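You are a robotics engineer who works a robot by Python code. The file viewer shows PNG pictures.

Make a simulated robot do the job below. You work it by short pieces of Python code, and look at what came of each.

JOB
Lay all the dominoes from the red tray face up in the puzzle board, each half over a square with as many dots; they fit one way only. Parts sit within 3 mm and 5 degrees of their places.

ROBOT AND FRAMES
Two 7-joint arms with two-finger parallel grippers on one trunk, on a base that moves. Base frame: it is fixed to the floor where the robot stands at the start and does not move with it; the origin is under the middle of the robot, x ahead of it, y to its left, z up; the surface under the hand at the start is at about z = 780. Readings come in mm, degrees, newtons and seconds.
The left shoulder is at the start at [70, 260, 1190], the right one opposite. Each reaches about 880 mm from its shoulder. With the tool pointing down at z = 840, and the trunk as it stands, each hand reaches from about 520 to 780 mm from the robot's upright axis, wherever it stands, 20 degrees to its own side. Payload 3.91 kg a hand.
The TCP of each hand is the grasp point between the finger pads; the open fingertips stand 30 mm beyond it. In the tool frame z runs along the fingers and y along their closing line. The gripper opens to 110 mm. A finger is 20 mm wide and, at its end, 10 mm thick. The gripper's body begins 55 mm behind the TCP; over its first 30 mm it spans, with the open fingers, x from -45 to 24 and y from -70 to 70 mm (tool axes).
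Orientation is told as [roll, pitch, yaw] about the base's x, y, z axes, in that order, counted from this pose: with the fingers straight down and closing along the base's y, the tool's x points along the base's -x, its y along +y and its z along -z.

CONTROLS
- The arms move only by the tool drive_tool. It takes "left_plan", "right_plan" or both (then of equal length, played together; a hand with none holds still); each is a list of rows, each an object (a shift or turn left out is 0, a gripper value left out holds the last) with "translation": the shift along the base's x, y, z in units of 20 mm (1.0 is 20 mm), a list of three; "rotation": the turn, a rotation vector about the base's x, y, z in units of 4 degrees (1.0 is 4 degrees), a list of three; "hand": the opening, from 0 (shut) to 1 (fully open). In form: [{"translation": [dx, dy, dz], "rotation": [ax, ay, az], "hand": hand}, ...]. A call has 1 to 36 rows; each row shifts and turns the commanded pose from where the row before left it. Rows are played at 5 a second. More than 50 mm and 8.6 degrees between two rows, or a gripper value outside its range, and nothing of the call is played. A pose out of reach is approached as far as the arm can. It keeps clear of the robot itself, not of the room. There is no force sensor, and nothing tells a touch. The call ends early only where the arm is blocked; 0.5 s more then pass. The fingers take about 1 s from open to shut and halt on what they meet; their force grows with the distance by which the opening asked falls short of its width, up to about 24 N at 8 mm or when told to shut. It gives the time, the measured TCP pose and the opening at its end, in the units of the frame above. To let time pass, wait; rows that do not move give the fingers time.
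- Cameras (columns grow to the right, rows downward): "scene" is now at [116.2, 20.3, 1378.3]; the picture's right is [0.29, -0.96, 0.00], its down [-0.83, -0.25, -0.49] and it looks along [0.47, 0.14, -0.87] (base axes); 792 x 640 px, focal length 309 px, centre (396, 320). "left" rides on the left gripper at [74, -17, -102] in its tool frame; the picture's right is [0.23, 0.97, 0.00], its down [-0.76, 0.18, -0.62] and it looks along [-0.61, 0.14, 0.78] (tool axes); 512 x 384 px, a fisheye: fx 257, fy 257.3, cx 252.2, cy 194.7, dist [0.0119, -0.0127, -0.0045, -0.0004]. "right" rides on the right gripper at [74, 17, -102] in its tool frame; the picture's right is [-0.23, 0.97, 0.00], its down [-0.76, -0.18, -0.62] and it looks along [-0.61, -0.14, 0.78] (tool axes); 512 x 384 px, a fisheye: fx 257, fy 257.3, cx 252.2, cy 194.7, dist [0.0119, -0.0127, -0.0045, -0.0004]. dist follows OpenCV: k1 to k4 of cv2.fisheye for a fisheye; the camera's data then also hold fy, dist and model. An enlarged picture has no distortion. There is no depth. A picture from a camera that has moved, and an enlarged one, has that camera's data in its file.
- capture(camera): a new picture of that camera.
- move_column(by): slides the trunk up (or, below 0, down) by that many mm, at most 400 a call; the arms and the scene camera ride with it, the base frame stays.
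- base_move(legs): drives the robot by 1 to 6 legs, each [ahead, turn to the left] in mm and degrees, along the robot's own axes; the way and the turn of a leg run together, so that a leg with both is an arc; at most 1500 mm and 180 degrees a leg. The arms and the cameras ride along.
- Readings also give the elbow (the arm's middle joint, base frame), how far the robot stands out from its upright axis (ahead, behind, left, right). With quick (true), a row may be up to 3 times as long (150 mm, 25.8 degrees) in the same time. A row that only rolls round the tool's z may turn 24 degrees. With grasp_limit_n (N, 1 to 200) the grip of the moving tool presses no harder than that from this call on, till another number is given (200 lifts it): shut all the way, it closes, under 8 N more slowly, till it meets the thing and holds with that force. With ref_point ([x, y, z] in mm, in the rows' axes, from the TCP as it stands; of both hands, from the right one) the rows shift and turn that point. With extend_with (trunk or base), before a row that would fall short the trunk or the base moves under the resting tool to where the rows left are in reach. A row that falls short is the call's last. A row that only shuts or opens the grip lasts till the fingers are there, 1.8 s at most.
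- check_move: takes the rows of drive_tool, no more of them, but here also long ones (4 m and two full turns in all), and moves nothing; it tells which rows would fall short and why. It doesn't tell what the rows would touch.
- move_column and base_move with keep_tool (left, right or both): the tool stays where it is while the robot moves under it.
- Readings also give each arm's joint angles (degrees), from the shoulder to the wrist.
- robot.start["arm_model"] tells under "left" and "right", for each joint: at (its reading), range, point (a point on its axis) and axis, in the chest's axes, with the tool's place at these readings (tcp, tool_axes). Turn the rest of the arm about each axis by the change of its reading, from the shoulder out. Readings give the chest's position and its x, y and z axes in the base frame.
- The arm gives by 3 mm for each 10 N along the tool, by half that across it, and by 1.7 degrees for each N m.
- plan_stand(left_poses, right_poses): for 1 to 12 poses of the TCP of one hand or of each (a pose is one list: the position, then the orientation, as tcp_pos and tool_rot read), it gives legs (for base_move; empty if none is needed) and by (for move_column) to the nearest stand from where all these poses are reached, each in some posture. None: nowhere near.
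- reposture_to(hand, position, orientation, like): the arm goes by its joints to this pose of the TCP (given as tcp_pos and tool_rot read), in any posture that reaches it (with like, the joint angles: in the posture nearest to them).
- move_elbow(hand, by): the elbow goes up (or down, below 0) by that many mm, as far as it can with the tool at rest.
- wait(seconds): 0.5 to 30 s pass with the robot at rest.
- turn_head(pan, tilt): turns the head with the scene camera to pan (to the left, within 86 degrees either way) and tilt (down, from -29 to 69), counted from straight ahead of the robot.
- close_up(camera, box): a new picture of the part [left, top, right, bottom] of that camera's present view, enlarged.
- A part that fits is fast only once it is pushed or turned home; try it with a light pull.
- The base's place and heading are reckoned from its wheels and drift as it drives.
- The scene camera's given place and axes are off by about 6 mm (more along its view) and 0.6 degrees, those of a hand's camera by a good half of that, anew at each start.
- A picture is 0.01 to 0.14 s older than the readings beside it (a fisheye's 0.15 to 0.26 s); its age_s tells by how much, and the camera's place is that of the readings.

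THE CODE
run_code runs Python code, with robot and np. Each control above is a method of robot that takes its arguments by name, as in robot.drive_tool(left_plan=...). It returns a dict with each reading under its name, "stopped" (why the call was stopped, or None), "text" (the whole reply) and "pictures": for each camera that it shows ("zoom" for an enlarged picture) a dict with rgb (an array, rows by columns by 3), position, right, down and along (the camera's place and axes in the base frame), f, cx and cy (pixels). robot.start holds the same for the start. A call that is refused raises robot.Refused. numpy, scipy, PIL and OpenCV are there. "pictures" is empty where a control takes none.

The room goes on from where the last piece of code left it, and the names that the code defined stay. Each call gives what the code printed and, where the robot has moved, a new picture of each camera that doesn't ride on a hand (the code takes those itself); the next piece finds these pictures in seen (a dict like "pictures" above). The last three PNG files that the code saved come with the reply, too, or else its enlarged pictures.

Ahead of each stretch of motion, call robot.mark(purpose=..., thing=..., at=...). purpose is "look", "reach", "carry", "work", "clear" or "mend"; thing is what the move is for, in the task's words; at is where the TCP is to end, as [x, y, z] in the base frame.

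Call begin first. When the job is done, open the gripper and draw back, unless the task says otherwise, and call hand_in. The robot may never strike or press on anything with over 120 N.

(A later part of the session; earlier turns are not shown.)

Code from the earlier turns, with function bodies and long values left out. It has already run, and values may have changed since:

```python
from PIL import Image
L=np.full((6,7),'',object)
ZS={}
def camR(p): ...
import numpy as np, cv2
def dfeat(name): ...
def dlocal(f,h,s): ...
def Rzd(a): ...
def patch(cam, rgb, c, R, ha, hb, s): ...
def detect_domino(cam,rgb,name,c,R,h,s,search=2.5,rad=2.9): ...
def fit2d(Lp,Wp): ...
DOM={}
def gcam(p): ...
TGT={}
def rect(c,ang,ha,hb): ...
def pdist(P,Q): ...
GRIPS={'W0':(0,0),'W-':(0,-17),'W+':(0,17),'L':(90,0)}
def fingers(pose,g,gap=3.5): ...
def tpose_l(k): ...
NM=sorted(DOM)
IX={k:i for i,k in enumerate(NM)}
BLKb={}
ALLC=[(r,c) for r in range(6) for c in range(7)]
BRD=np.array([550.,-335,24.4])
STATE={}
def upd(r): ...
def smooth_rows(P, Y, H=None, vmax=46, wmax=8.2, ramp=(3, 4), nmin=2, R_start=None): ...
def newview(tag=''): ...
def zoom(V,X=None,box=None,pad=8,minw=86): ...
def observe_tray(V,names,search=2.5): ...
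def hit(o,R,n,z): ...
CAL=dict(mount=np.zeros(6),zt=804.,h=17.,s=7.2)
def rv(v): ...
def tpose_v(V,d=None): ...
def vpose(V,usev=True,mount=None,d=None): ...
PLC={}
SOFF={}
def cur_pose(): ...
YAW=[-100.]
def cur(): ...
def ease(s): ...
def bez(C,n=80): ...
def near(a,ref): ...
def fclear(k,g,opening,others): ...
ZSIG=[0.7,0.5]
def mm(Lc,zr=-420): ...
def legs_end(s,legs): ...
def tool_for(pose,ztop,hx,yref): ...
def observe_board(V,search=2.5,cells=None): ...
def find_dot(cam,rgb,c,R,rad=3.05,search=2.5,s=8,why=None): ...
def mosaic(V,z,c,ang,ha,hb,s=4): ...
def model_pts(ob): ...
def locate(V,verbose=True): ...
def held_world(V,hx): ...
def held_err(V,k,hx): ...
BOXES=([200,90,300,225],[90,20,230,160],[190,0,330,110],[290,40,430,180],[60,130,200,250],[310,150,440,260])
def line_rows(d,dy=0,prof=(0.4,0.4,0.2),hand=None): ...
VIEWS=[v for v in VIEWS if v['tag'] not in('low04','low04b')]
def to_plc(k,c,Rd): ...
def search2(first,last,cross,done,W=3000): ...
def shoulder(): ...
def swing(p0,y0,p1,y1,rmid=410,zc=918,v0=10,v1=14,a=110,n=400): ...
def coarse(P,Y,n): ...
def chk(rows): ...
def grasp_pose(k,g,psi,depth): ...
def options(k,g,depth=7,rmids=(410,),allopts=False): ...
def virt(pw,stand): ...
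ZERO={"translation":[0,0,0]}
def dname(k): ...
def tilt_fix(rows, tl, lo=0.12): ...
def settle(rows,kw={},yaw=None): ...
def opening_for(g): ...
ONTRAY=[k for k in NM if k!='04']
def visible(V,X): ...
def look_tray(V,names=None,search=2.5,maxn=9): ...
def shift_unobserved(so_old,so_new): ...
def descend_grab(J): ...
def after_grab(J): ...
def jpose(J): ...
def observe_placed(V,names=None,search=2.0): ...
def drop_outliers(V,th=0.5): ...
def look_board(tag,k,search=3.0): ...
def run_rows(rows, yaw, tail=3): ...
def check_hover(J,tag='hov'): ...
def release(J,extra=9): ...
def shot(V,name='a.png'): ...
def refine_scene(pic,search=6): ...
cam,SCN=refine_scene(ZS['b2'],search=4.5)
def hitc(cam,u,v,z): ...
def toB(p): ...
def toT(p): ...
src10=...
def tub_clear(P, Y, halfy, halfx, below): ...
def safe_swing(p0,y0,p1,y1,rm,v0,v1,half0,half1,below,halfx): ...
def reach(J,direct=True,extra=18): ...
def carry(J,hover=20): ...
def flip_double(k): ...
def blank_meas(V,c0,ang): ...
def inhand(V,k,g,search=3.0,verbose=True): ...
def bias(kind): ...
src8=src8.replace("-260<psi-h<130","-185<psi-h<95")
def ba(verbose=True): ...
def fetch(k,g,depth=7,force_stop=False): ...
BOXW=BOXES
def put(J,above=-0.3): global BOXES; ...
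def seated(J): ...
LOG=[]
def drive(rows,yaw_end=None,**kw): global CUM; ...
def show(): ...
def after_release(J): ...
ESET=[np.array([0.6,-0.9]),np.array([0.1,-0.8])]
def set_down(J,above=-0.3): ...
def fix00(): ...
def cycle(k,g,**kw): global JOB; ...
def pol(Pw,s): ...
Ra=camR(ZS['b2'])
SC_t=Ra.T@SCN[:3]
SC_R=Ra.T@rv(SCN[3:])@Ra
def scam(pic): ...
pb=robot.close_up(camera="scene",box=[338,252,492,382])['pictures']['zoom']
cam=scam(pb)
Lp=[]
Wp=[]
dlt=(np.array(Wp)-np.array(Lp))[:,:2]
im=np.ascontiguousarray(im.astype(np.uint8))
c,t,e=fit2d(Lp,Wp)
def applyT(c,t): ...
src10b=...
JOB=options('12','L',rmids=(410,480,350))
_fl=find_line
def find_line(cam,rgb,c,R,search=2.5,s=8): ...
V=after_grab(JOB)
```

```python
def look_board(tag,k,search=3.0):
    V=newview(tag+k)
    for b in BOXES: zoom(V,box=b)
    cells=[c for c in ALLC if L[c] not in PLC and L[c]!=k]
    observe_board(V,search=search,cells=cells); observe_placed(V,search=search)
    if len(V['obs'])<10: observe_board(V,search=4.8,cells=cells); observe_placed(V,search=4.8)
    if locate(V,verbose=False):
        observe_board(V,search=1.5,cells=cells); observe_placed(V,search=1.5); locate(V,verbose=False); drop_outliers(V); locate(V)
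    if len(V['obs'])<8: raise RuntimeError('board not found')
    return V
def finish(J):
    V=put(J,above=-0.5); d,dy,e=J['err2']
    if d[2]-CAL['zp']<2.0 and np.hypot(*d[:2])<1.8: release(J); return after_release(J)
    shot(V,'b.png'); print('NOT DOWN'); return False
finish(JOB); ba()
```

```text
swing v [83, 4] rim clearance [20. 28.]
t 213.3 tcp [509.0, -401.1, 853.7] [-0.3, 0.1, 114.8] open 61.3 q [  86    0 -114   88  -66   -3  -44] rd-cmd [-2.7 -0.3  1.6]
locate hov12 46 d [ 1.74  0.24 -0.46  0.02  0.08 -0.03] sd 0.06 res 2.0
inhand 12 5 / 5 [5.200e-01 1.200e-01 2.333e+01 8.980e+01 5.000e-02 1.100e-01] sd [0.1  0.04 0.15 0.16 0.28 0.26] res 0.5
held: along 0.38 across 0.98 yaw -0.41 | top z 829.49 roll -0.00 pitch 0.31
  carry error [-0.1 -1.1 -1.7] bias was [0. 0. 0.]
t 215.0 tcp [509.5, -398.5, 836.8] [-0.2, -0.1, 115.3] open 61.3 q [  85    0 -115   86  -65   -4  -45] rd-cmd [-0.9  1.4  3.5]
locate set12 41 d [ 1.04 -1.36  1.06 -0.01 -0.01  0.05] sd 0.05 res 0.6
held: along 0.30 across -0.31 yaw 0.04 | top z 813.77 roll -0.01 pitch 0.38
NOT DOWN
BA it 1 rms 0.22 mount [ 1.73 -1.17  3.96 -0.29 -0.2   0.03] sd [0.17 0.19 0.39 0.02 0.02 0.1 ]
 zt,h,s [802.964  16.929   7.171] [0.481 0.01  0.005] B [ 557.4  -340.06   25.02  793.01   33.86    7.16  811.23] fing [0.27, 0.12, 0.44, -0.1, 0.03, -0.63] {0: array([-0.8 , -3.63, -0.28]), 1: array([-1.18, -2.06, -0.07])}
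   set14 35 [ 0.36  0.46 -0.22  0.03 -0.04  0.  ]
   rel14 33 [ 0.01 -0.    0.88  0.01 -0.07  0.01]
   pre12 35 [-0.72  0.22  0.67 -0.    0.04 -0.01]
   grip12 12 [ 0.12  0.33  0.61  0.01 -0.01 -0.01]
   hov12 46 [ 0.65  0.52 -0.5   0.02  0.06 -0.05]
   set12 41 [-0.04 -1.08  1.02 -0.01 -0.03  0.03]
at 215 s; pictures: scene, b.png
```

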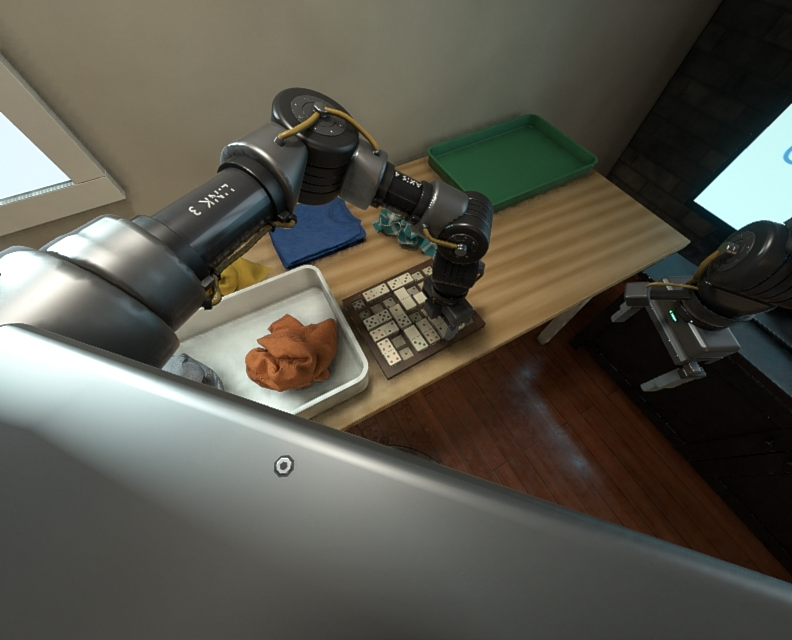

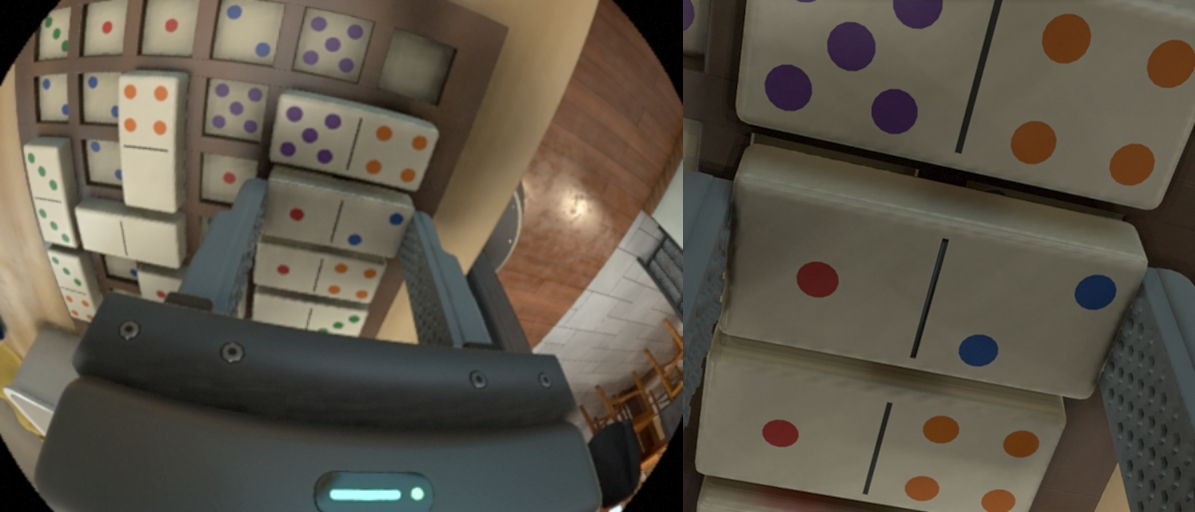

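```python
def lower_rest(J,above=-0.2):
    d,dy,e=J['err2']; dz=CAL['zp']+above-d[2]
    drive(line_rows([0,0,dz],prof=(0.6,0.4))+[dict(ZERO) for _ in range(2)]); show()
lower_rest(JOB); release(JOB); after_release(JOB)
def finish(J):
    V=put(J,above=-0.8); d,dy,e=J['err2']
    if d[2]-CAL['zp']<3.5 and np.hypot(*d[:2])<1.3 or d[2]-CAL['zp']<2.0 and np.hypot(*d[:2])<1.8:
        if d[2]-CAL['zp']>2.0: lower_rest(J)
        release(J); return after_release(J)
    shot(V,'b.png'); print('NOT DOWN'); return False
def cycle(k,g,**kw):
    global JOB
    assert not any(BLKb[k,g]>>IX[j]&1 for j in PLC), 'fingers would meet a neighbour'
    JOB,V=fetch(k,g,**kw); shot(V,'a.png'); return finish(JOB)
BLKp={}
for k in NM:
    for g in GRIPS: BLKp[k,g]=sum(1<<IX[j] for j in ONTRAY if j!=k and min(pdist(F,rect(DOM[j],DOM[j][2],30.8,13.8)) for F in fingers(DOM[k],g,gap=5))<4)
print(search2([],[],None,list(PLC)))
```

```text
t 215.9 tcp [508.8, -399.1, 834.3] [-0.1, -0.1, 115.3] open 61.3 q [  84    0 -115   86  -65   -4  -45] rd-cmd [-1.6  0.8  3.7]
released 12 71.0 [-4.2000e-01  3.2000e-01 -3.5997e+02]
locate rel12 36 d [ 0.18 -1.31  1.36 -0.07  0.03 -0.05] sd 0.06 res 0.4
held: along 0.05 across -0.55 yaw 0.00 | top z 811.24 roll -0.09 pitch 0.13
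after release 12 OK dz 0.01
(4.71, [('23', 'W0', True), ('11', 'W-', True), ('01', 'W0', False), ('22', 'L', False), ('05', 'L', True), ('25', 'L', True), ('35', 'W-', True), ('02', 'W0', False), ('13', 'W0', False)])
at 217 s; pictures: scene, c.png
```

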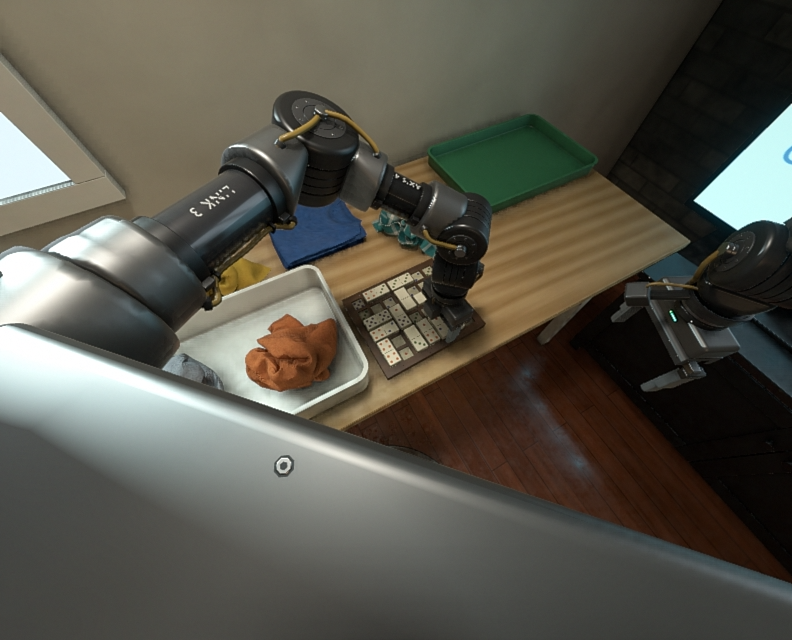

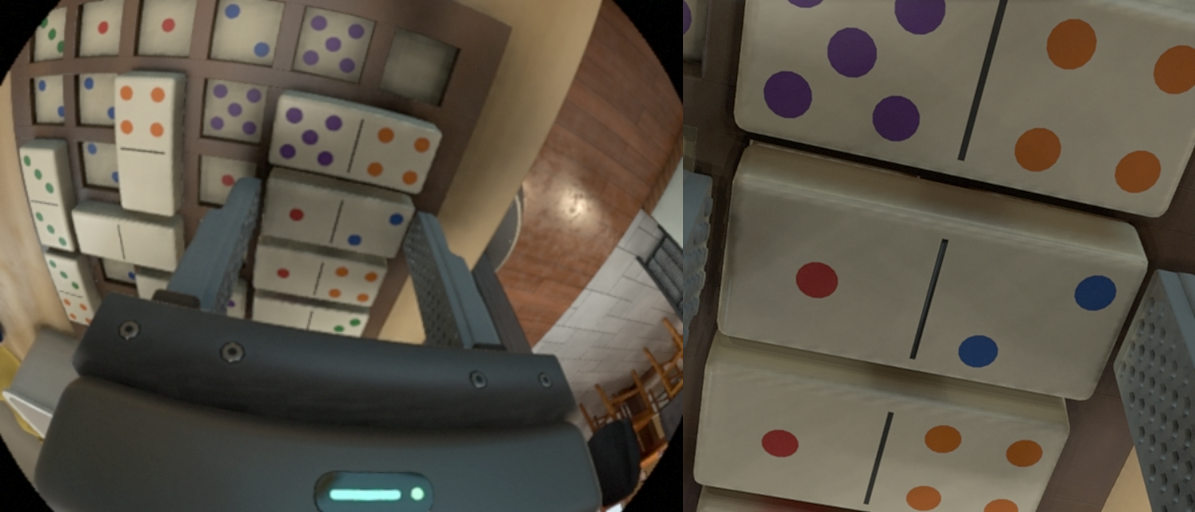

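```python
cycle('23','W0')
```

```text
opt 23 W0 cost 296 yaw -245 -> -151 -> -245 sym 0 r 410 ok
finger room (np.float64(4.2565442111146545), '11')
stop above it; extra 12 (np.float64(7.639962352668331), '11')
  swing v [14, 4] rim clearance [39. 39.]
t 223.0 tcp [242.4, 429.2, 843.5] [-0.1, 0.0, -151.2] open 40.1 q [  87  139 -123   94  -55   -1  -84] rd-cmd [-1.2  3.   0.2]
  outliers [('T', '01', 0.6), ('T', '01', 0.9)] 2
locate pre23 43 d [ 1.8  -0.06 -0.01  0.04  0.01  0.03] sd 0.05 res 0.8
  reach error [ 1.3  1.2 -2.8] bias was [0. 0. 0.]
t 224.7 tcp [240.6, 426.6, 829.3] [-0.1, 0.0, -151.2] open 26.9 q [  90  139 -126   93  -54   -2  -86] rd-cmd [-1.7  1.6  4.1]
locate grip23 30 d [ 1.67 -0.21 -0.07  0.01 -0.03  0.03] sd 0.04 res 0.9
inhand 23 7 / 7 [ 9.5000e-01  1.0000e-01  2.6130e+01  1.8016e+02 -2.0000e-02  4.0000e-02] sd [0.08 0.03 0.13 0.08 0.27 0.12] res 0.4
  expected [ 0.95 -0.13 26.15] opening 26.9
  swing v [18, 4] rim clearance [25. 25.]
t 231.4 tcp [668.9, -379.5, 855.7] [-0.3, 0.0, 114.9] open 26.9 q [  86    1 -118   55  -65   12  -75] rd-cmd [-1.4  2.5  2.3]
  outliers [('P', '04', 0.5)] 1
locate hov23 45 d [ 0.21 -0.94 -0.23  0.03 -0.04  0.04] sd 0.13 res 4.6
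inhand 23 7 / 7 [ 1.0100e+00  4.0000e-02  2.6170e+01  1.8012e+02  1.0000e-02 -1.0000e-02] sd [0.1  0.03 0.17 0.08 0.27 0.18] res 0.4
held: along 0.29 across -0.14 yaw 0.12 | top z 828.58 roll 0.33 pitch -0.02
  carry error [-0.3 -0.4 -2.6] bias was [0. 0. 0.]
t 233.0 tcp [667.8, -379.3, 836.8] [-0.3, 0.1, 114.9] open 26.9 q [  84    1 -118   54  -63   12  -75] rd-cmd [-1.8  1.2  1.5]
locate set23 34 d [-0.12 -0.43  0.45  0.07 -0.01  0.07] sd 0.1 res 0.5
held: along -0.96 across -0.95 yaw 0.12 | top z 811.24 roll 0.33 pitch -0.04
released 23 36.8 [-1.05  0.97  0.12]
locate rel23 32 d [ 0.1  -0.99  0.25  0.03 -0.    0.03] sd 0.1 res 0.5
held: along -1.17 across -1.02 yaw -0.01 | top z 811.00 roll 0.17 pitch 0.11
after release 23 OK dz -0.23
at 234 s; pictures: scene, a.png, c.png
```

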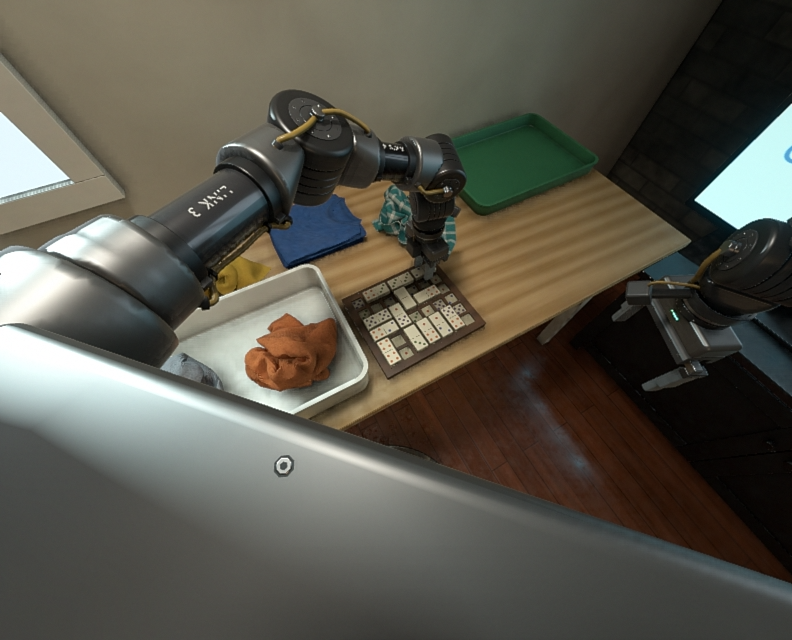

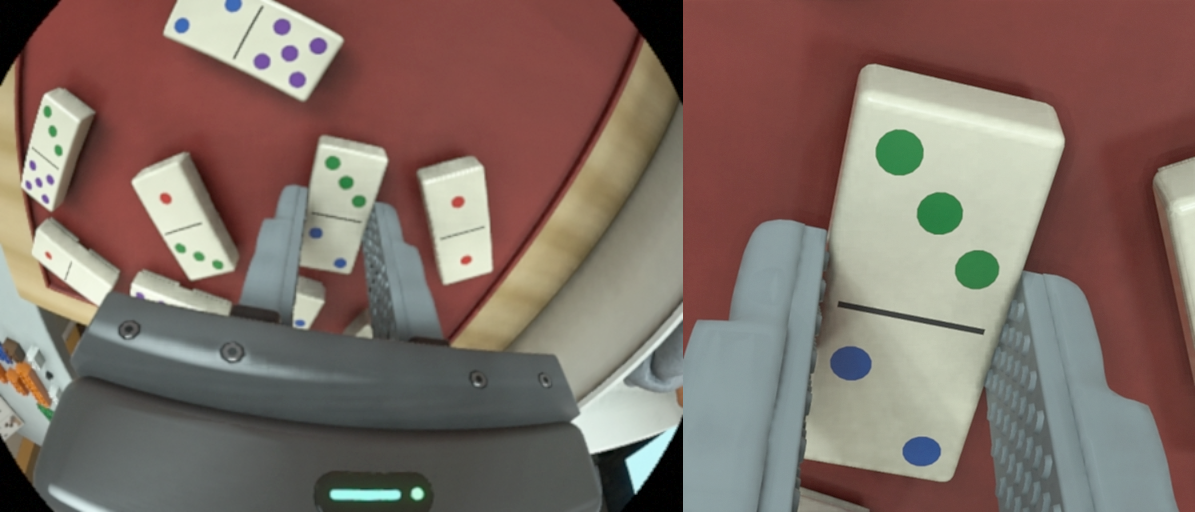

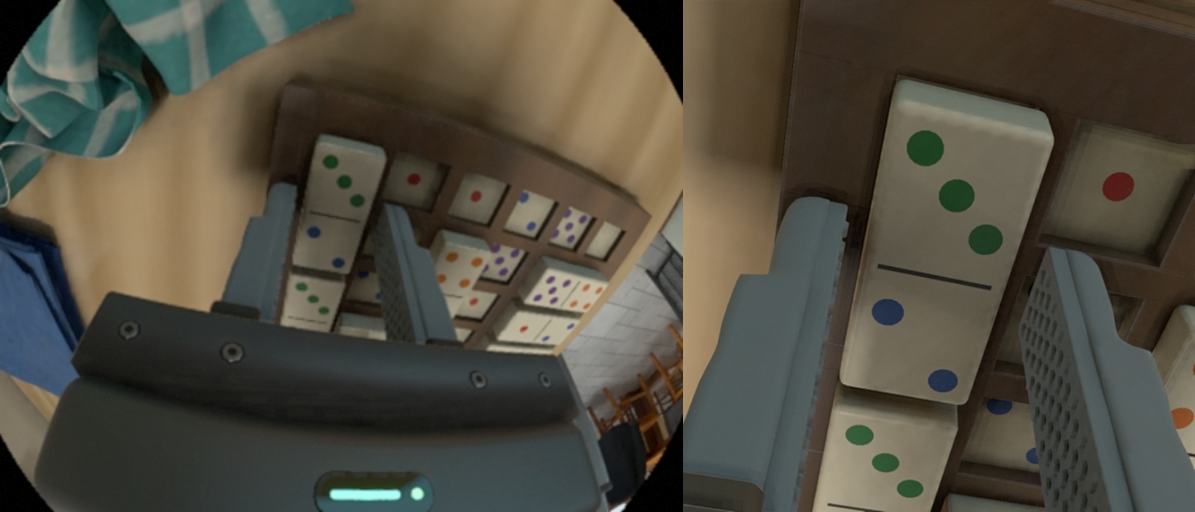

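```python
ESET[:]=[np.array([-0.9,1.4]),np.array([-1.8,1.2]),np.array([-1.6,0.8])]; EZ=[2.5,3.5,1.5]; EZT=[1.8,1.8,4.1]; ETR=[np.array([-1.5,1.3]),np.array([-1.7,1.6])]
def descend_grab(J,close=True):
    k=J['k']; p,y,tl=cur(); psi=near(DOM[k][2]+GRIPS[J['g']][0]+180*np.round((J['psi']-DOM[k][2]-GRIPS[J['g']][0])/180),y); tgt=grasp_pose(k,J['g'],psi,J['depth'])
    e=LOG[-1][2]; tgt=tgt-0.6*np.clip(np.r_[np.mean(ETR[-4:],0),np.mean(EZT[-4:])]-e,-2.5,2.5)
    P=bez([p,np.r_[tgt[:2],p[2]-0.3*(p[2]-tgt[2])],np.r_[tgt[:2],p[2]-0.6*(p[2]-tgt[2])],tgt]); s=np.linspace(0,1,len(P))
    rows=smooth_rows(P,y+(psi-y)*ease(s*1.5),vmax=10,ramp=(1,2))+([dict(ZERO),{"hand":0.0}] if close else [dict(ZERO) for _ in range(3)])
    drive(rows,psi); show(); ETR.append(LOG[-1][2][:2]); EZT.append(LOG[-1][2][2])
def set_down(J,above=-0.3):
    k=J['k']; d,dy,e=J['err']; p,y,tl=cur(); dz=CAL['zp']+above-d[2]-0.5*np.clip(np.mean(EZ[-5:])-LOG[-1][2][2],-2,2)
    if np.hypot(*d[:2])>8 or abs(dy)>3: raise RuntimeError('large error at hover')
    c=0.85*d[:2]-0.6*np.clip(np.mean(ESET[-5:],0)-LOG[-1][2][:2],-2,2); dy*=0.7
    rows=line_rows([c[0]*0.7,c[1]*0.7,dz*0.2],dy*0.7,prof=(1,))+line_rows([c[0]*0.3,c[1]*0.3,dz*0.3],dy*0.3,prof=(1,))+line_rows([0,0,dz*0.5],prof=(0.5,0.35,0.15))
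    drive(rows+[dict(ZERO) for _ in range(3)],y+dy); show(); ESET.append(LOG[-1][2][:2]); EZ.append(LOG[-1][2][2])
    V=look_board('set',k); ZSIG[:]=[0.3,0.5]; hx=inhand(V,k,J['hx'][:4],verbose=False); J['err2']=held_err(V,k,hx); J['hx2']=hx
    return V
ba(); print({k:((PLC[k]-tpose_l(k)+[0,0,90])%[1e9,1e9,180]-[0,0,90]).round(1)[2] for k in PLC}); print({k:(PLC[k]-tpose_l(k))[:2].round(1) for k in PLC})
print(TGT['11'],fclear('11','W-',47.5,ONTRAY),fclear('11','W+',47.5,ONTRAY))
cycle('11','W-')
```

```text
BA it 11 rms 0.23 mount [ 1.76 -1.2   3.9  -0.29 -0.19  0.01] sd [0.16 0.18 0.39 0.01 0.01 0.09]
 zt,h,s [803.003  16.929   7.171] [0.471 0.009 0.004] B [ 557.1  -339.63   25.05  793.01   33.86    7.16  811.23] fing [0.29, 0.11, 0.45, -0.12, 0.07, -0.67] {0: array([-1.38, -3.34, -0.28]), 1: array([-1.6 , -1.73, -0.06])}
   rel12 36 [-0.09 -0.87  1.28 -0.07  0.02 -0.05]
   pre23 43 [ 1.23  0.2  -0.01  0.04  0.01  0.03]
   grip23 30 [ 1.1   0.05 -0.06  0.01 -0.02  0.03]
   hov23 45 [-0.05 -0.43 -0.28  0.02 -0.04  0.05]
   set23 34 [-0.39  0.07  0.41  0.07 -0.02  0.07]
   rel23 32 [-0.17 -0.49  0.22  0.03 -0.01  0.03]
{'04': np.float64(0.2), '24': np.float64(0.1), '00': np.float64(0.2), '33': np.float64(0.0), '45': np.float64(0.3), '55': np.float64(0.2), '34': np.float64(-0.3), '15': np.float64(-0.0), '03': np.float64(0.2), '44': np.float64(0.2), '14': np.float64(-0.1), '12': np.float64(0.1), '23': np.float64(-0.0)}
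{'04': array([ 0.3, -0.5]), '24': array([-0.6,  0.3]), '00': array([ 0.1, -0.6]), '33': array([-1. ,  0.4]), '45': array([0.9, 0.5]), '55': array([-0.3, -1. ]), '34': array([0.2, 0.4]), '15': array([-0.7,  0.5]), '03': array([-0.3, -0.6]), '44': array([ 0.7, -0.4]), '14': array([ 0.9, -0.2]), '12': array([-0. ,  0.5]), '23': array([-1.1,  1.1])}
((1, 6), (2, 6)) (np.float64(48.74719768742266), '22') (np.float64(31.221691556327563), '02')
  opt 11 W- cost 295 yaw -245 -> -119 -> -155 sym 0 r 410 ok
finger room (np.float64(48.74719768742266), '22')
  swing v [14, 22] rim clearance [39. 36.]
t 240.8 tcp [283.9, 394.6, 827.2] [0.0, -0.1, -118.7] open 26.8 q [  88  134 -128   99  -51   -4  -42] rd-cmd [-2.1  1.3  2.9]
locate grip11 27 d [-0.26  1.1   0.4   0.03  0.04  0.03] sd 0.12 res 0.9
inhand 11 4 / 4 [-1.788e+01  7.000e-02  2.441e+01 -1.800e-01 -2.000e-02  2.000e-02] sd [0.11 0.04 0.14 0.14 0.3  0.13] res 0.2
  expected [-17.77  -0.21  24.4 ] opening 26.8
  reach error [0.6 0.6 1.4] bias was [0. 0. 0.]
  swing v [48, 4] rim clearance [20. 27.]
t 247.8 tcp [649.1, -409.3, 856.2] [-0.5, 0.0, -155.0] open 26.8 q [  86   -3 -117   53  -66   12   17] rd-cmd [0.1 2.4 3.7]
locate hov11 38 d [-0.24  0.05 -0.56 -0.12  0.03 -0.08] sd 0.09 res 1.0
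inhand 11 4 / 4 [-17.85   0.    24.44  -0.18  -0.05   0.09] sd [0.14 0.04 0.18 0.14 0.31 0.22] res 0.6
held: along -1.68 across -0.48 yaw -0.33 | top z 830.64 roll -0.40 pitch 0.01
  carry error [ 1.5  0.8 -0.6] bias was [0. 0. 0.]
t 249.4 tcp [647.7, -411.2, 835.0] [-0.4, 0.0, -154.8] open 26.8 q [  84   -4 -118   49  -65   12   16] rd-cmd [-1.1  0.7  2.1]
locate set11 30 d [-1.    0.85  0.42 -0.04  0.03  0.09] sd 0.09 res 0.8
held: along -0.03 across 0.14 yaw 0.12 | top z 811.63 roll -0.42 pitch 0.02
released 11 37.0 [ 2.0000e-02 -2.6000e-01 -3.5988e+02]
locate rel11 28 d [-0.02  0.57  0.01 -0.08 -0.04  0.06] sd 0.09 res 0.8
held: along -0.11 across 0.17 yaw 0.02 | top z 811.31 roll 0.05 pitch 0.08
after release 11 OK dz 0.08
at 250 s; pictures: scene, a.png, c.png
```

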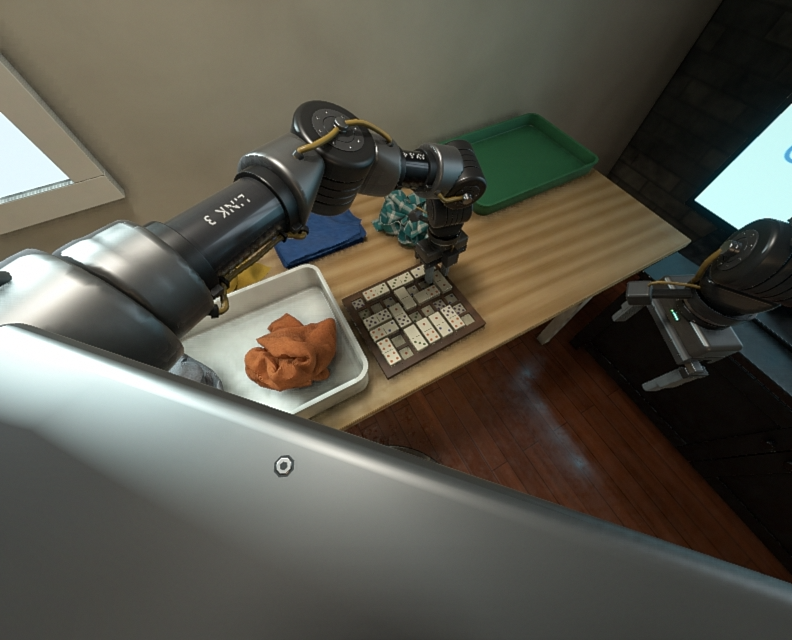

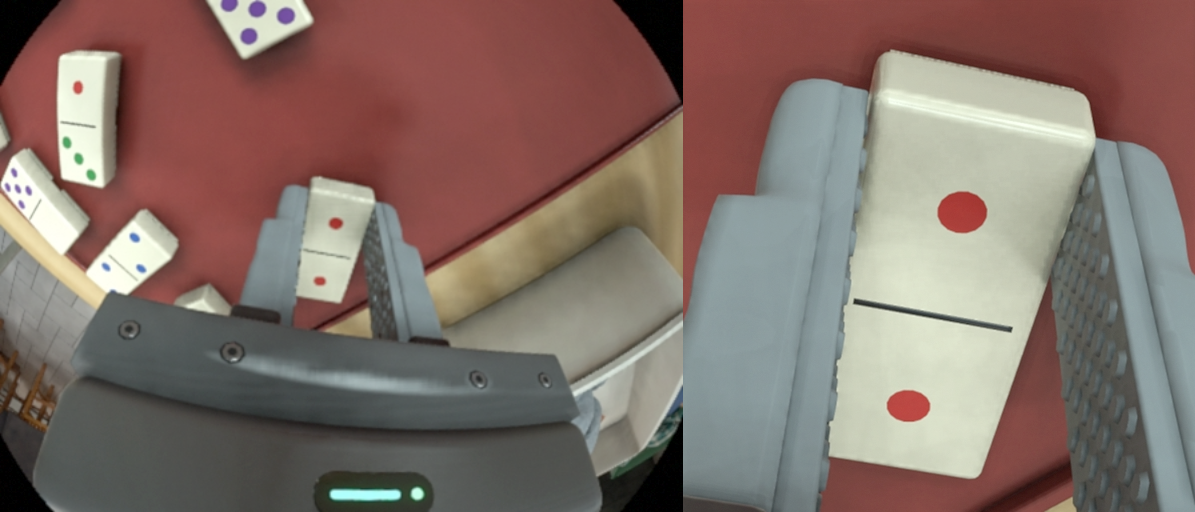

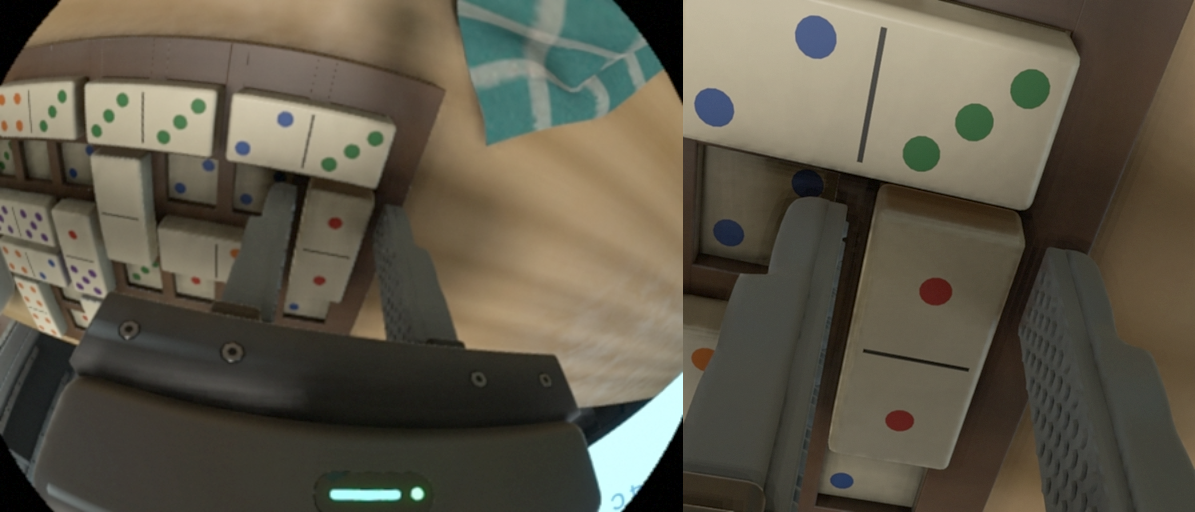

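```python
def fetch_shallow(k,g,depth=4.3):
    J=options(k,g,depth,rmids=(410,480,350))
    if J is None: raise RuntimeError('no path')
    w=27.5 if GRIPS[g][0]==0 else 61.5
    ex=max([e for e in (7,8,9,10,11,12) if fclear(k,g,w+e,ONTRAY)[0]>=e/2-0.8] or [6]); print('extra',ex,fclear(k,g,w+ex,ONTRAY))
    V=reach(J,False,ex)
    # refit this domino itself from the close picture
    observe_tray(V,[k],search=3); ob=[o for o in V['obs'] if o[0]=='T' and o[1]==k]
    if len(ob)>=3:
        c,t,e=fit2d([dlocal(o[2],CAL['h'],CAL['s']) for o in ob],hit(*vpose(V),[o[3] for o in ob],CAL['zt'])); new=np.r_[c,near(t,DOM[k][2])]; print('refit',k,(new-DOM[k]).round(2),e.max().round(2)); DOM[k]=new
    descend_grab(J,close=False)
    V=newview('low'+k); look_tray(V); observe_tray(V,[k],search=3); locate(V); p=tpose_v(V)[0]; dep=CAL['zt']+30-p[2]; print('depth now',round(dep,2),'xy off',(p[:2]-grasp_pose(k,g,0,0)[:2]).round(1))
    rows=[]
    if not 3.6<dep<5.1: rows=line_rows([0,0,float(np.clip(dep-depth,-3,3))],prof=(0.6,0.4))+[dict(ZERO)]
    drive(rows+[{"hand":0.0}]); show(); V=after_grab(J)
    if J['hx'] is None or abs(STATE['left_opening']-w+0.7)>2.5: raise RuntimeError('grip doubtful')
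    print('grip depth',round(30-J['hx'][2],2)); return J,V
JOB,V=fetch_shallow('01','W0'); shot(V)
```

```text
Traceback (most recent call last):
  File "code87", line 19, in <module>
    JOB,V=fetch_shallow('01','W0'); shot(V)
          ~~~~~~~~~~~~~^^^^^^^^^^^
  File "code87", line 4, in fetch_shallow
    if J is None: raise RuntimeError('no path')
                  ^^^^^^^^^^^^^^^^^^^^^^^^^^^^^
RuntimeError: no path
at 250 s; pictures: none, as the robot has not moved
```

```python
src8=src8.replace("-300<py-h<15","-325<py-h<0").replace("abs(psi-y)<235 and abs(py-psi)<235","abs(psi-y)<255 and abs(py-psi)<255"); exec(src8[src8.index('def options'):])
JOB,V=fetch_shallow('01','W0'); shot(V)
```

```text
opt 01 W0 cost 502 yaw -155 -> -90 -> -335 sym 0 r 410 ok
extra 12 (np.float64(10.964264374749684), '35')
  swing v [14, 4] rim clearance [39. 39.]
t 258.0 tcp [110.4, 525.4, 846.8] [-0.1, -0.3, -89.7] open 39.2 q [  88  140 -132   63  -51   20  -48] rd-cmd [-2.4 -1.   2.7]
  outliers [('T', '01', 1.7), ('T', '01', 1.7)] 2
locate pre01 28 d [ 1.76  1.48  0.21  0.08 -0.03 -0.02] sd 0.08 res 0.3
  reach error [ 1.4 -1.5  0.2] bias was [0. 0. 0.]
refit 01 [-1.53  0.06 -5.1 ] 0.02
t 259.4 tcp [108.1, 527.8, 828.2] [0.0, -0.2, -95.0] open 39.2 q [  91  139 -136   59  -48   21  -54] rd-cmd [-1.3  1.3  2.5]
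locate low01 25 d [ 0.71 -0.33 -0.12 -0.08  0.1   0.01] sd 0.1 res 0.4
depth now 4.79 xy off [-0.5 -0. ]
t 260.2 tcp [108.8, 528.1, 828.9] [0.0, -0.2, -95.0] open 26.8 q [  91  139 -136   59  -48   21  -54] rd-cmd [-0.6  1.6  3.2]
locate grip01 23 d [ 0.59  0.43  0.24 -0.13  0.03  0.01] sd 0.17 res 0.4
inhand 01 3 / 3 [-7.0000e-02  1.1000e-01  2.5950e+01  1.8002e+02 -4.0000e-02 -2.0000e-02] sd [0.09 0.04 0.14 0.19 0.33 0.15] res 0.4
  expected [1.000e-02 2.900e-01 2.593e+01] opening 26.8
grip depth 4.05
at 260 s; pictures: scene, a.png
```

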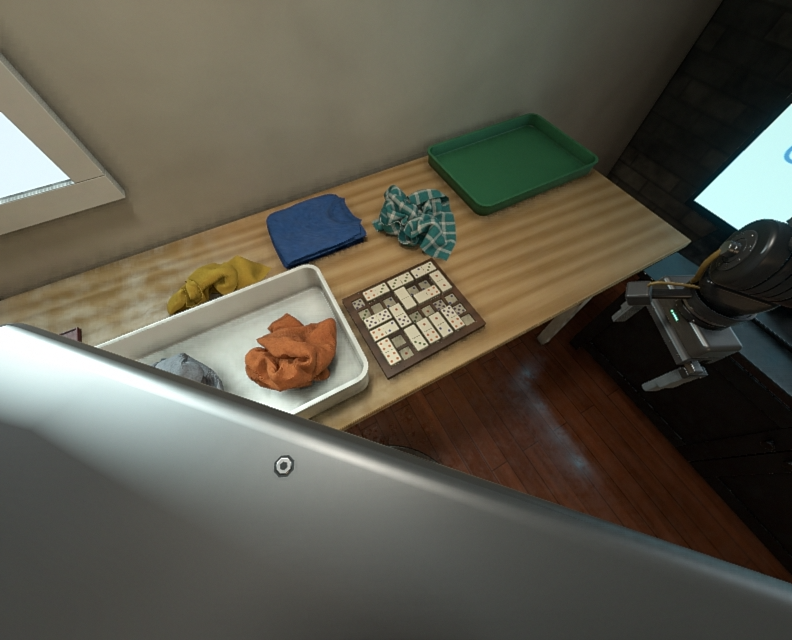

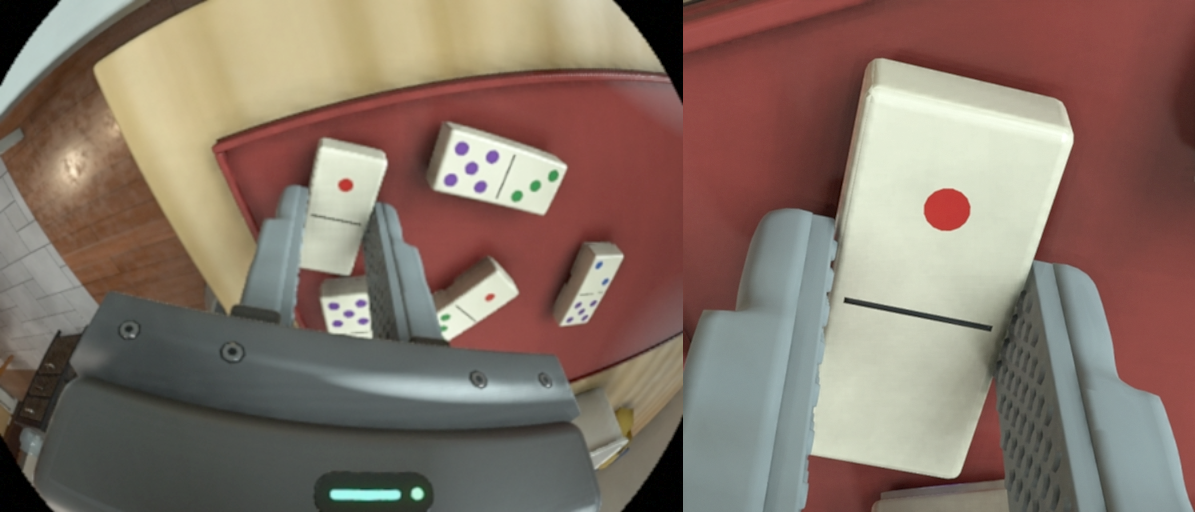

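```python
def put_enclosed(J):
    global BOXES
    isL=GRIPS[J['g']][0]!=0
    BOXES=([190,100,320,215],)+BOXW[1:] if isL else ([200,80,305,240],)+BOXW[1:]
    carry(J,hover=22); dep=30-J['hx'][2]; V=set_down(J,above=dep+0.9)
    print('fingertips above neighbours',round(tpose_v(V)[0][2]-30-CAL['zp'],2),'domino above seat',round(J['err2'][0][2]-CAL['zp'],2)); return V
V=put_enclosed(JOB); shot(V)
```

```text
swing v [18, 4] rim clearance [25. 21.]
t 269.1 tcp [464.8, -308.9, 859.3] [-0.2, -0.2, 25.1] open 26.8 q [  87   10 -114  113  -68  -13 -121] rd-cmd [-1.4 -0.1  3.5]
locate hov01 47 d [ 0.8  -0.17  0.35  0.01  0.03 -0.01] sd 0.06 res 4.6
inhand 01 3 / 3 [ 8.0000e-02  5.0000e-02  2.6010e+01  1.8004e+02 -1.0000e-02 -1.5000e-01] sd [0.12 0.05 0.19 0.2  0.33 0.31] res 0.7
held: along 0.69 across 0.89 yaw 0.08 | top z 833.87 roll 0.14 pitch 0.02
  carry error [-0.3 -0.9  0.7] bias was [0. 0. 0.]
t 270.7 tcp [466.1, -307.2, 841.6] [-0.1, -0.2, 25.1] open 26.8 q [  85   10 -116  111  -66  -14 -123] rd-cmd [-0.4  1.3  2.9]
locate set01 36 d [ 0.34  0.42  0.64  0.02  0.04 -0.06] sd 0.05 res 0.6
held: along -0.19 across 0.55 yaw 0.05 | top z 816.45 roll 0.09 pitch -0.10
fingertips above neighbours 1.3 domino above seat 5.22
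at 271 s; pictures: scene, a.png
```

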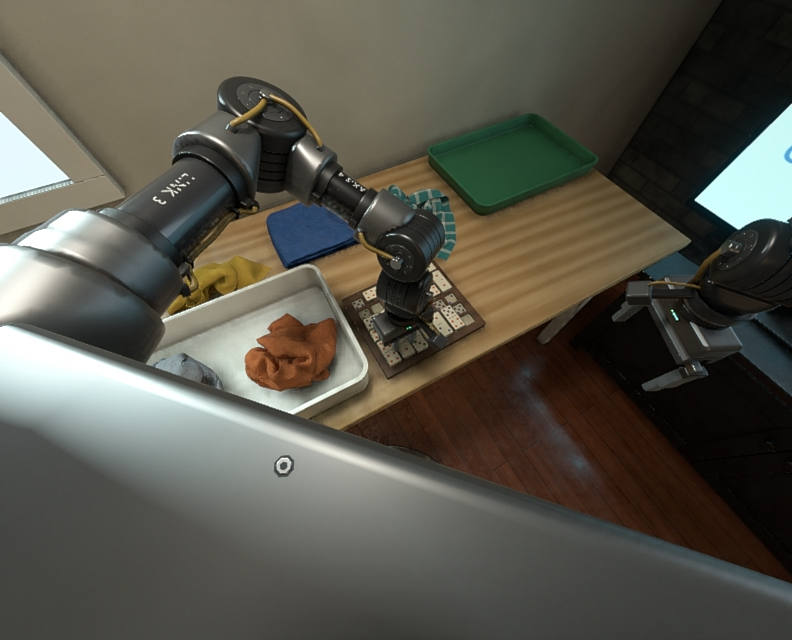

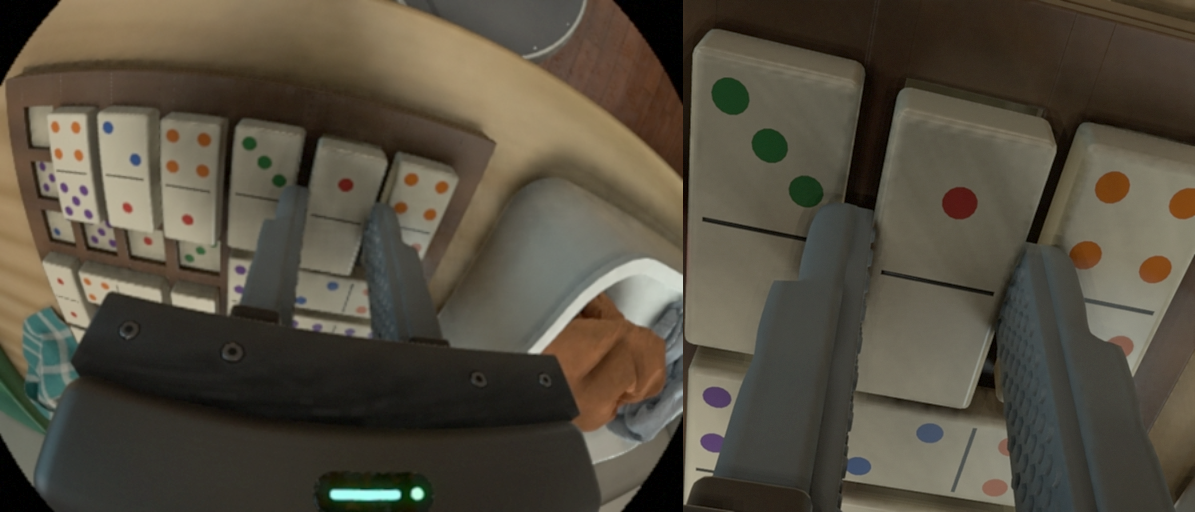

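```python
def release_enclosed(J):
    J['drop']=J['err2'][0][2]-CAL['zp']; release(J,extra=7); upd(robot.wait(seconds=0.5)); return after_release(J)
release_enclosed(JOB)
```

```text
released 01 35.1 [ 2.2000e-01 -5.3000e-01 -3.5995e+02]
  outliers [('P', '44', 0.5), ('P', '44', 0.5)] 2
locate rel01 33 d [ 0.33  0.46  0.48  0.04  0.   -0.06] sd 0.07 res 7.5
held: along -0.22 across 0.67 yaw -0.04 | top z 811.00 roll 0.08 pitch -0.11
after release 01 OK dz -0.23
at 272 s; pictures: scene, c.png
```

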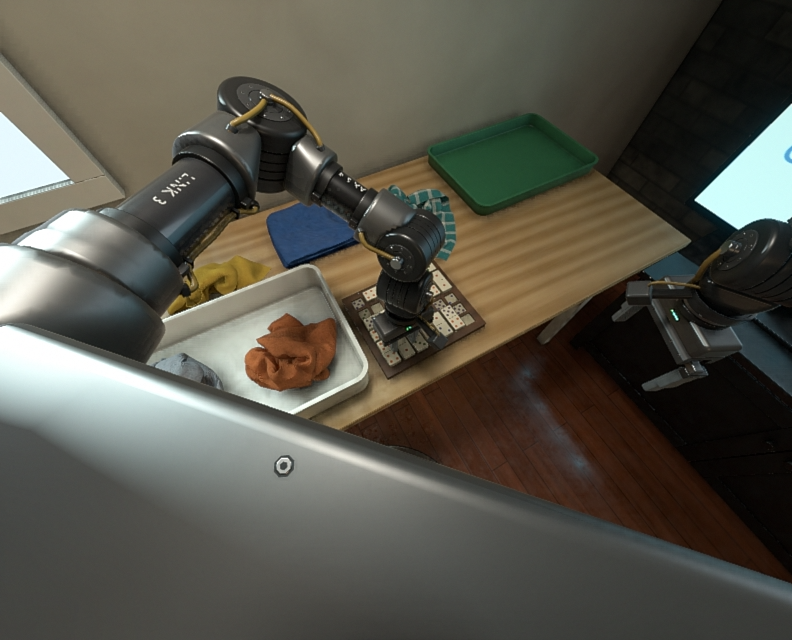

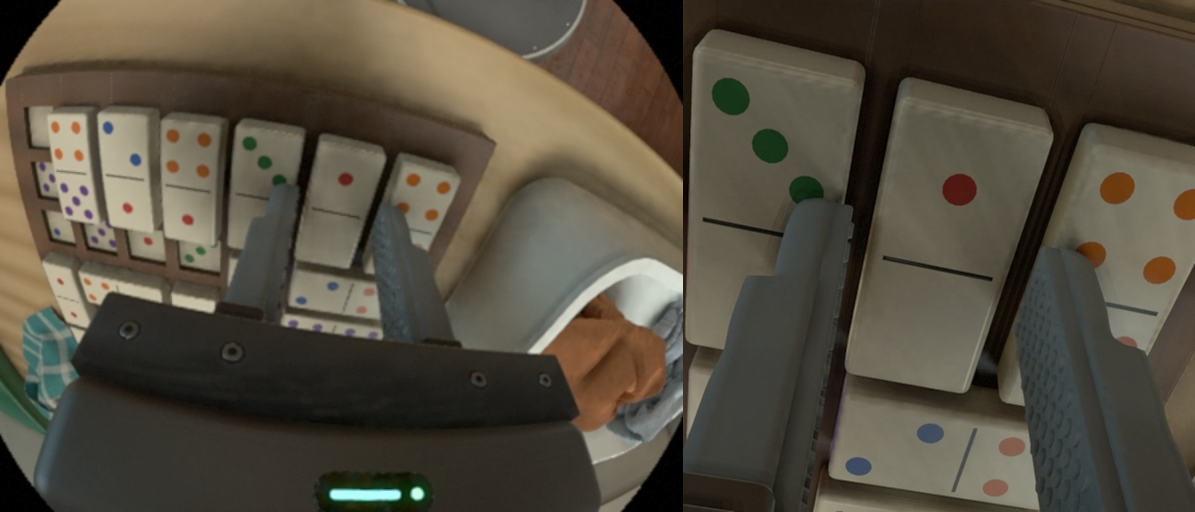

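```python
def remeasure(k,V):
    observe_placed(V,[k],search=2.0); ob=[o for o in V['obs'] if o[0]=='P' and o[1]==k]
    if len(ob)>=3:
        X=hit(*vpose(V),[o[3] for o in ob],CAL['zp']); c,t,e=fit2d([dlocal(o[2],CAL['h'],CAL['s']) for o in ob],[toB(x) for x in X]); new=np.r_[c,near(t,PLC[k][2])]
        print('remeasure',k,len(ob),(new-PLC[k]).round(2),e.max().round(2))
        if np.abs(new-PLC[k]).max()>0.25:
            PLC[k]=new
            for v in VIEWS:
                if v is not V: v['obs']=[o for o in v['obs'] if not(o[0]=='P' and o[1]==k)]
V=VIEWS[-1]; V['obs']=[o for o in V['obs'] if not(o[0]=='P' and o[1]=='44')]; locate(V); remeasure('44',V); remeasure('03',V)
for v in VIEWS:
    if v['tag'] not in('pre01','low01'): v['obs']=[o for o in v['obs'] if not(o[0]=='T' and o[1]=='01')]
ba()
print({g:fclear('22',g,(27.5 if g!='L' else 61.5)+10,ONTRAY) for g in GRIPS})
def fetch_shallow(k,g,depth=3.9):
    J=options(k,g,depth,rmids=(410,480,350))
    if J is None: raise RuntimeError('no path')
    w=27.5 if GRIPS[g][0]==0 else 61.5
    ex=max([e for e in (7,8,9,10,11,12) if fclear(k,g,w+e,ONTRAY)[0]>=e/2-0.8] or [6]); print('extra',ex,fclear(k,g,w+ex,ONTRAY))
    V=reach(J,False,ex); descend_grab(J,close=False)
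    V=newview('low'+k); look_tray(V); observe_tray(V,[k],search=3); locate(V); p=tpose_v(V)[0]; dep=CAL['zt']+30-p[2]; print('depth now',round(dep,2),'xy off',(p[:2]-grasp_pose(k,g,0,0)[:2]).round(1))
    rows=[]
    if not 3.4<dep<5.2: rows=line_rows([0,0,float(np.clip(dep-depth,-3,3))],prof=(0.6,0.4))+[dict(ZERO)]
    drive(rows+[{"hand":0.0}]); show(); V=after_grab(J)
    if J['hx'] is None or abs(STATE['left_opening']-w+0.7)>2.5: raise RuntimeError('grip doubtful')
    print('grip depth',round(30-J['hx'][2],2)); return J,V
JOB,V=fetch_shallow('22','L'); shot(V)
```

```text
locate rel01 31 d [ 0.31  0.49  0.58  0.03  0.04 -0.07] sd 0.07 res 0.6
remeasure 44 4 [-0.03  0.63 -0.28] 0.04
remeasure 03 3 [-0.04 -0.02 -0.  ] 0.01
BA it 2 rms 0.24 mount [ 1.7  -1.23  3.96 -0.29 -0.2  -0.03] sd [0.15 0.17 0.38 0.01 0.01 0.08]
 zt,h,s [802.9    16.929   7.17 ] [0.452 0.008 0.004] B [ 557.   -339.8    25.09  792.91   33.86    7.16  811.12] fing [0.25, 0.06, 0.4, -0.1, 0.08, -0.68] {0: array([-1.72, -3.61, -0.28]), 1: array([-1.79, -2.04, -0.05])}
   pre01 30 [ 1.43  1.08  0.19  0.07 -0.02 -0.01]
   low01 25 [ 0.36 -0.75 -0.16 -0.06  0.09  0.02]
   grip01 23 [ 0.24  0.01  0.2  -0.1   0.02  0.01]
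   hov01 42 [ 0.67 -0.4   0.27  0.    0.01 -0.01]
   set01 32 [ 0.22  0.16  0.53  0.02  0.   -0.04]
   rel01 35 [ 0.17  0.24  0.52  0.03  0.03 -0.05]
{'W0': (np.float64(1.456002366423413), '05'), 'W-': (np.float64(7.6489062763255244), '13'), 'W+': (np.float64(1.4933112419009265), '05'), 'L': (np.float64(21.262225499701806), '05')}
Traceback (most recent call last):
  File "code91", line 28, in <module>
    JOB,V=fetch_shallow('22','L'); shot(V)
          ~~~~~~~~~~~~~^^^^^^^^^^
  File "code91", line 18, in fetch_shallow
    if J is None: raise RuntimeError('no path')
                  ^^^^^^^^^^^^^^^^^^^^^^^^^^^^^
RuntimeError: no path
at 272 s; pictures: none, as the robot has not moved
```

```python
src8=src8.replace("abs(psi-y)<255","abs(psi-y)<272"); exec(src8[src8.index('def options'):])
_sr=smooth_rows
def smooth_rows(P,Y,H=None,**kw):
    rows=_sr(P,Y,H,**kw)
    if len(rows)>36 and FREE_TURN[0]:
        P=np.array(P); s=np.r_[0,np.cumsum(np.linalg.norm(np.diff(P,axis=0),axis=1))]; Y=Y[0]+(Y[-1]-Y[0])*s/s[-1]
        rows=_sr(P,Y,H,wmax=8.5,ramp=(3,4)); print('  turn spread over the whole path:',len(rows),'rows')
    return rows
FREE_TURN=[True]
JOB,V=fetch_shallow('22','L'); shot(V); FREE_TURN[0]=False
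```

```text
opt 22 L cost 487 yaw -335 -> -72 -> -155 sym 180 r 410 ok
extra 12 (np.float64(21.2622254997018), '05')
  swing v [14, 4] rim clearance [37. 39.]
  turn spread over the whole path: 35 rows
t 279.9 tcp [165.6, 402.4, 848.7] [-0.1, -0.1, -71.8] open 72.8 q [  77  144 -134  101  -37    2   -5] rd-cmd [-1.   2.9  5.4]
locate pre22 30 d [-0.   -0.01 -0.51 -0.01  0.11  0.06] sd 0.06 res 0.4
  reach error [-0.2  1.4  0.9] bias was [0. 0. 0.]
t 281.3 tcp [165.8, 401.1, 829.7] [-0.1, -0.1, -71.8] open 72.8 q [  80  143 -137  100  -36    1   -6] rd-cmd [-0.8  1.9  3.8]
locate low22 27 d [ 0.3   0.46 -0.92 -0.03 -0.03  0.03] sd 0.07 res 1.3
depth now 3.64 xy off [0.  0.5]
t 282.3 tcp [165.7, 401.1, 829.6] [-0.1, -0.1, -71.8] open 61.1 q [  80  143 -137  100  -36    1   -6] rd-cmd [-0.9  1.9  3.7]
locate grip22 20 d [ 0.25  0.39 -0.7  -0.03  0.01  0.02] sd 0.16 res 1.1
inhand 22 6 / 6 [-3.700e-01  7.000e-02  2.651e+01 -8.994e+01 -7.000e-02  4.000e-02] sd [0.08 0.03 0.12 0.11 0.27 0.14] res 0.5
  expected [-0.37  0.05 26.49] opening 61.1
grip depth 3.49
at 282 s; pictures: scene, a.png
```

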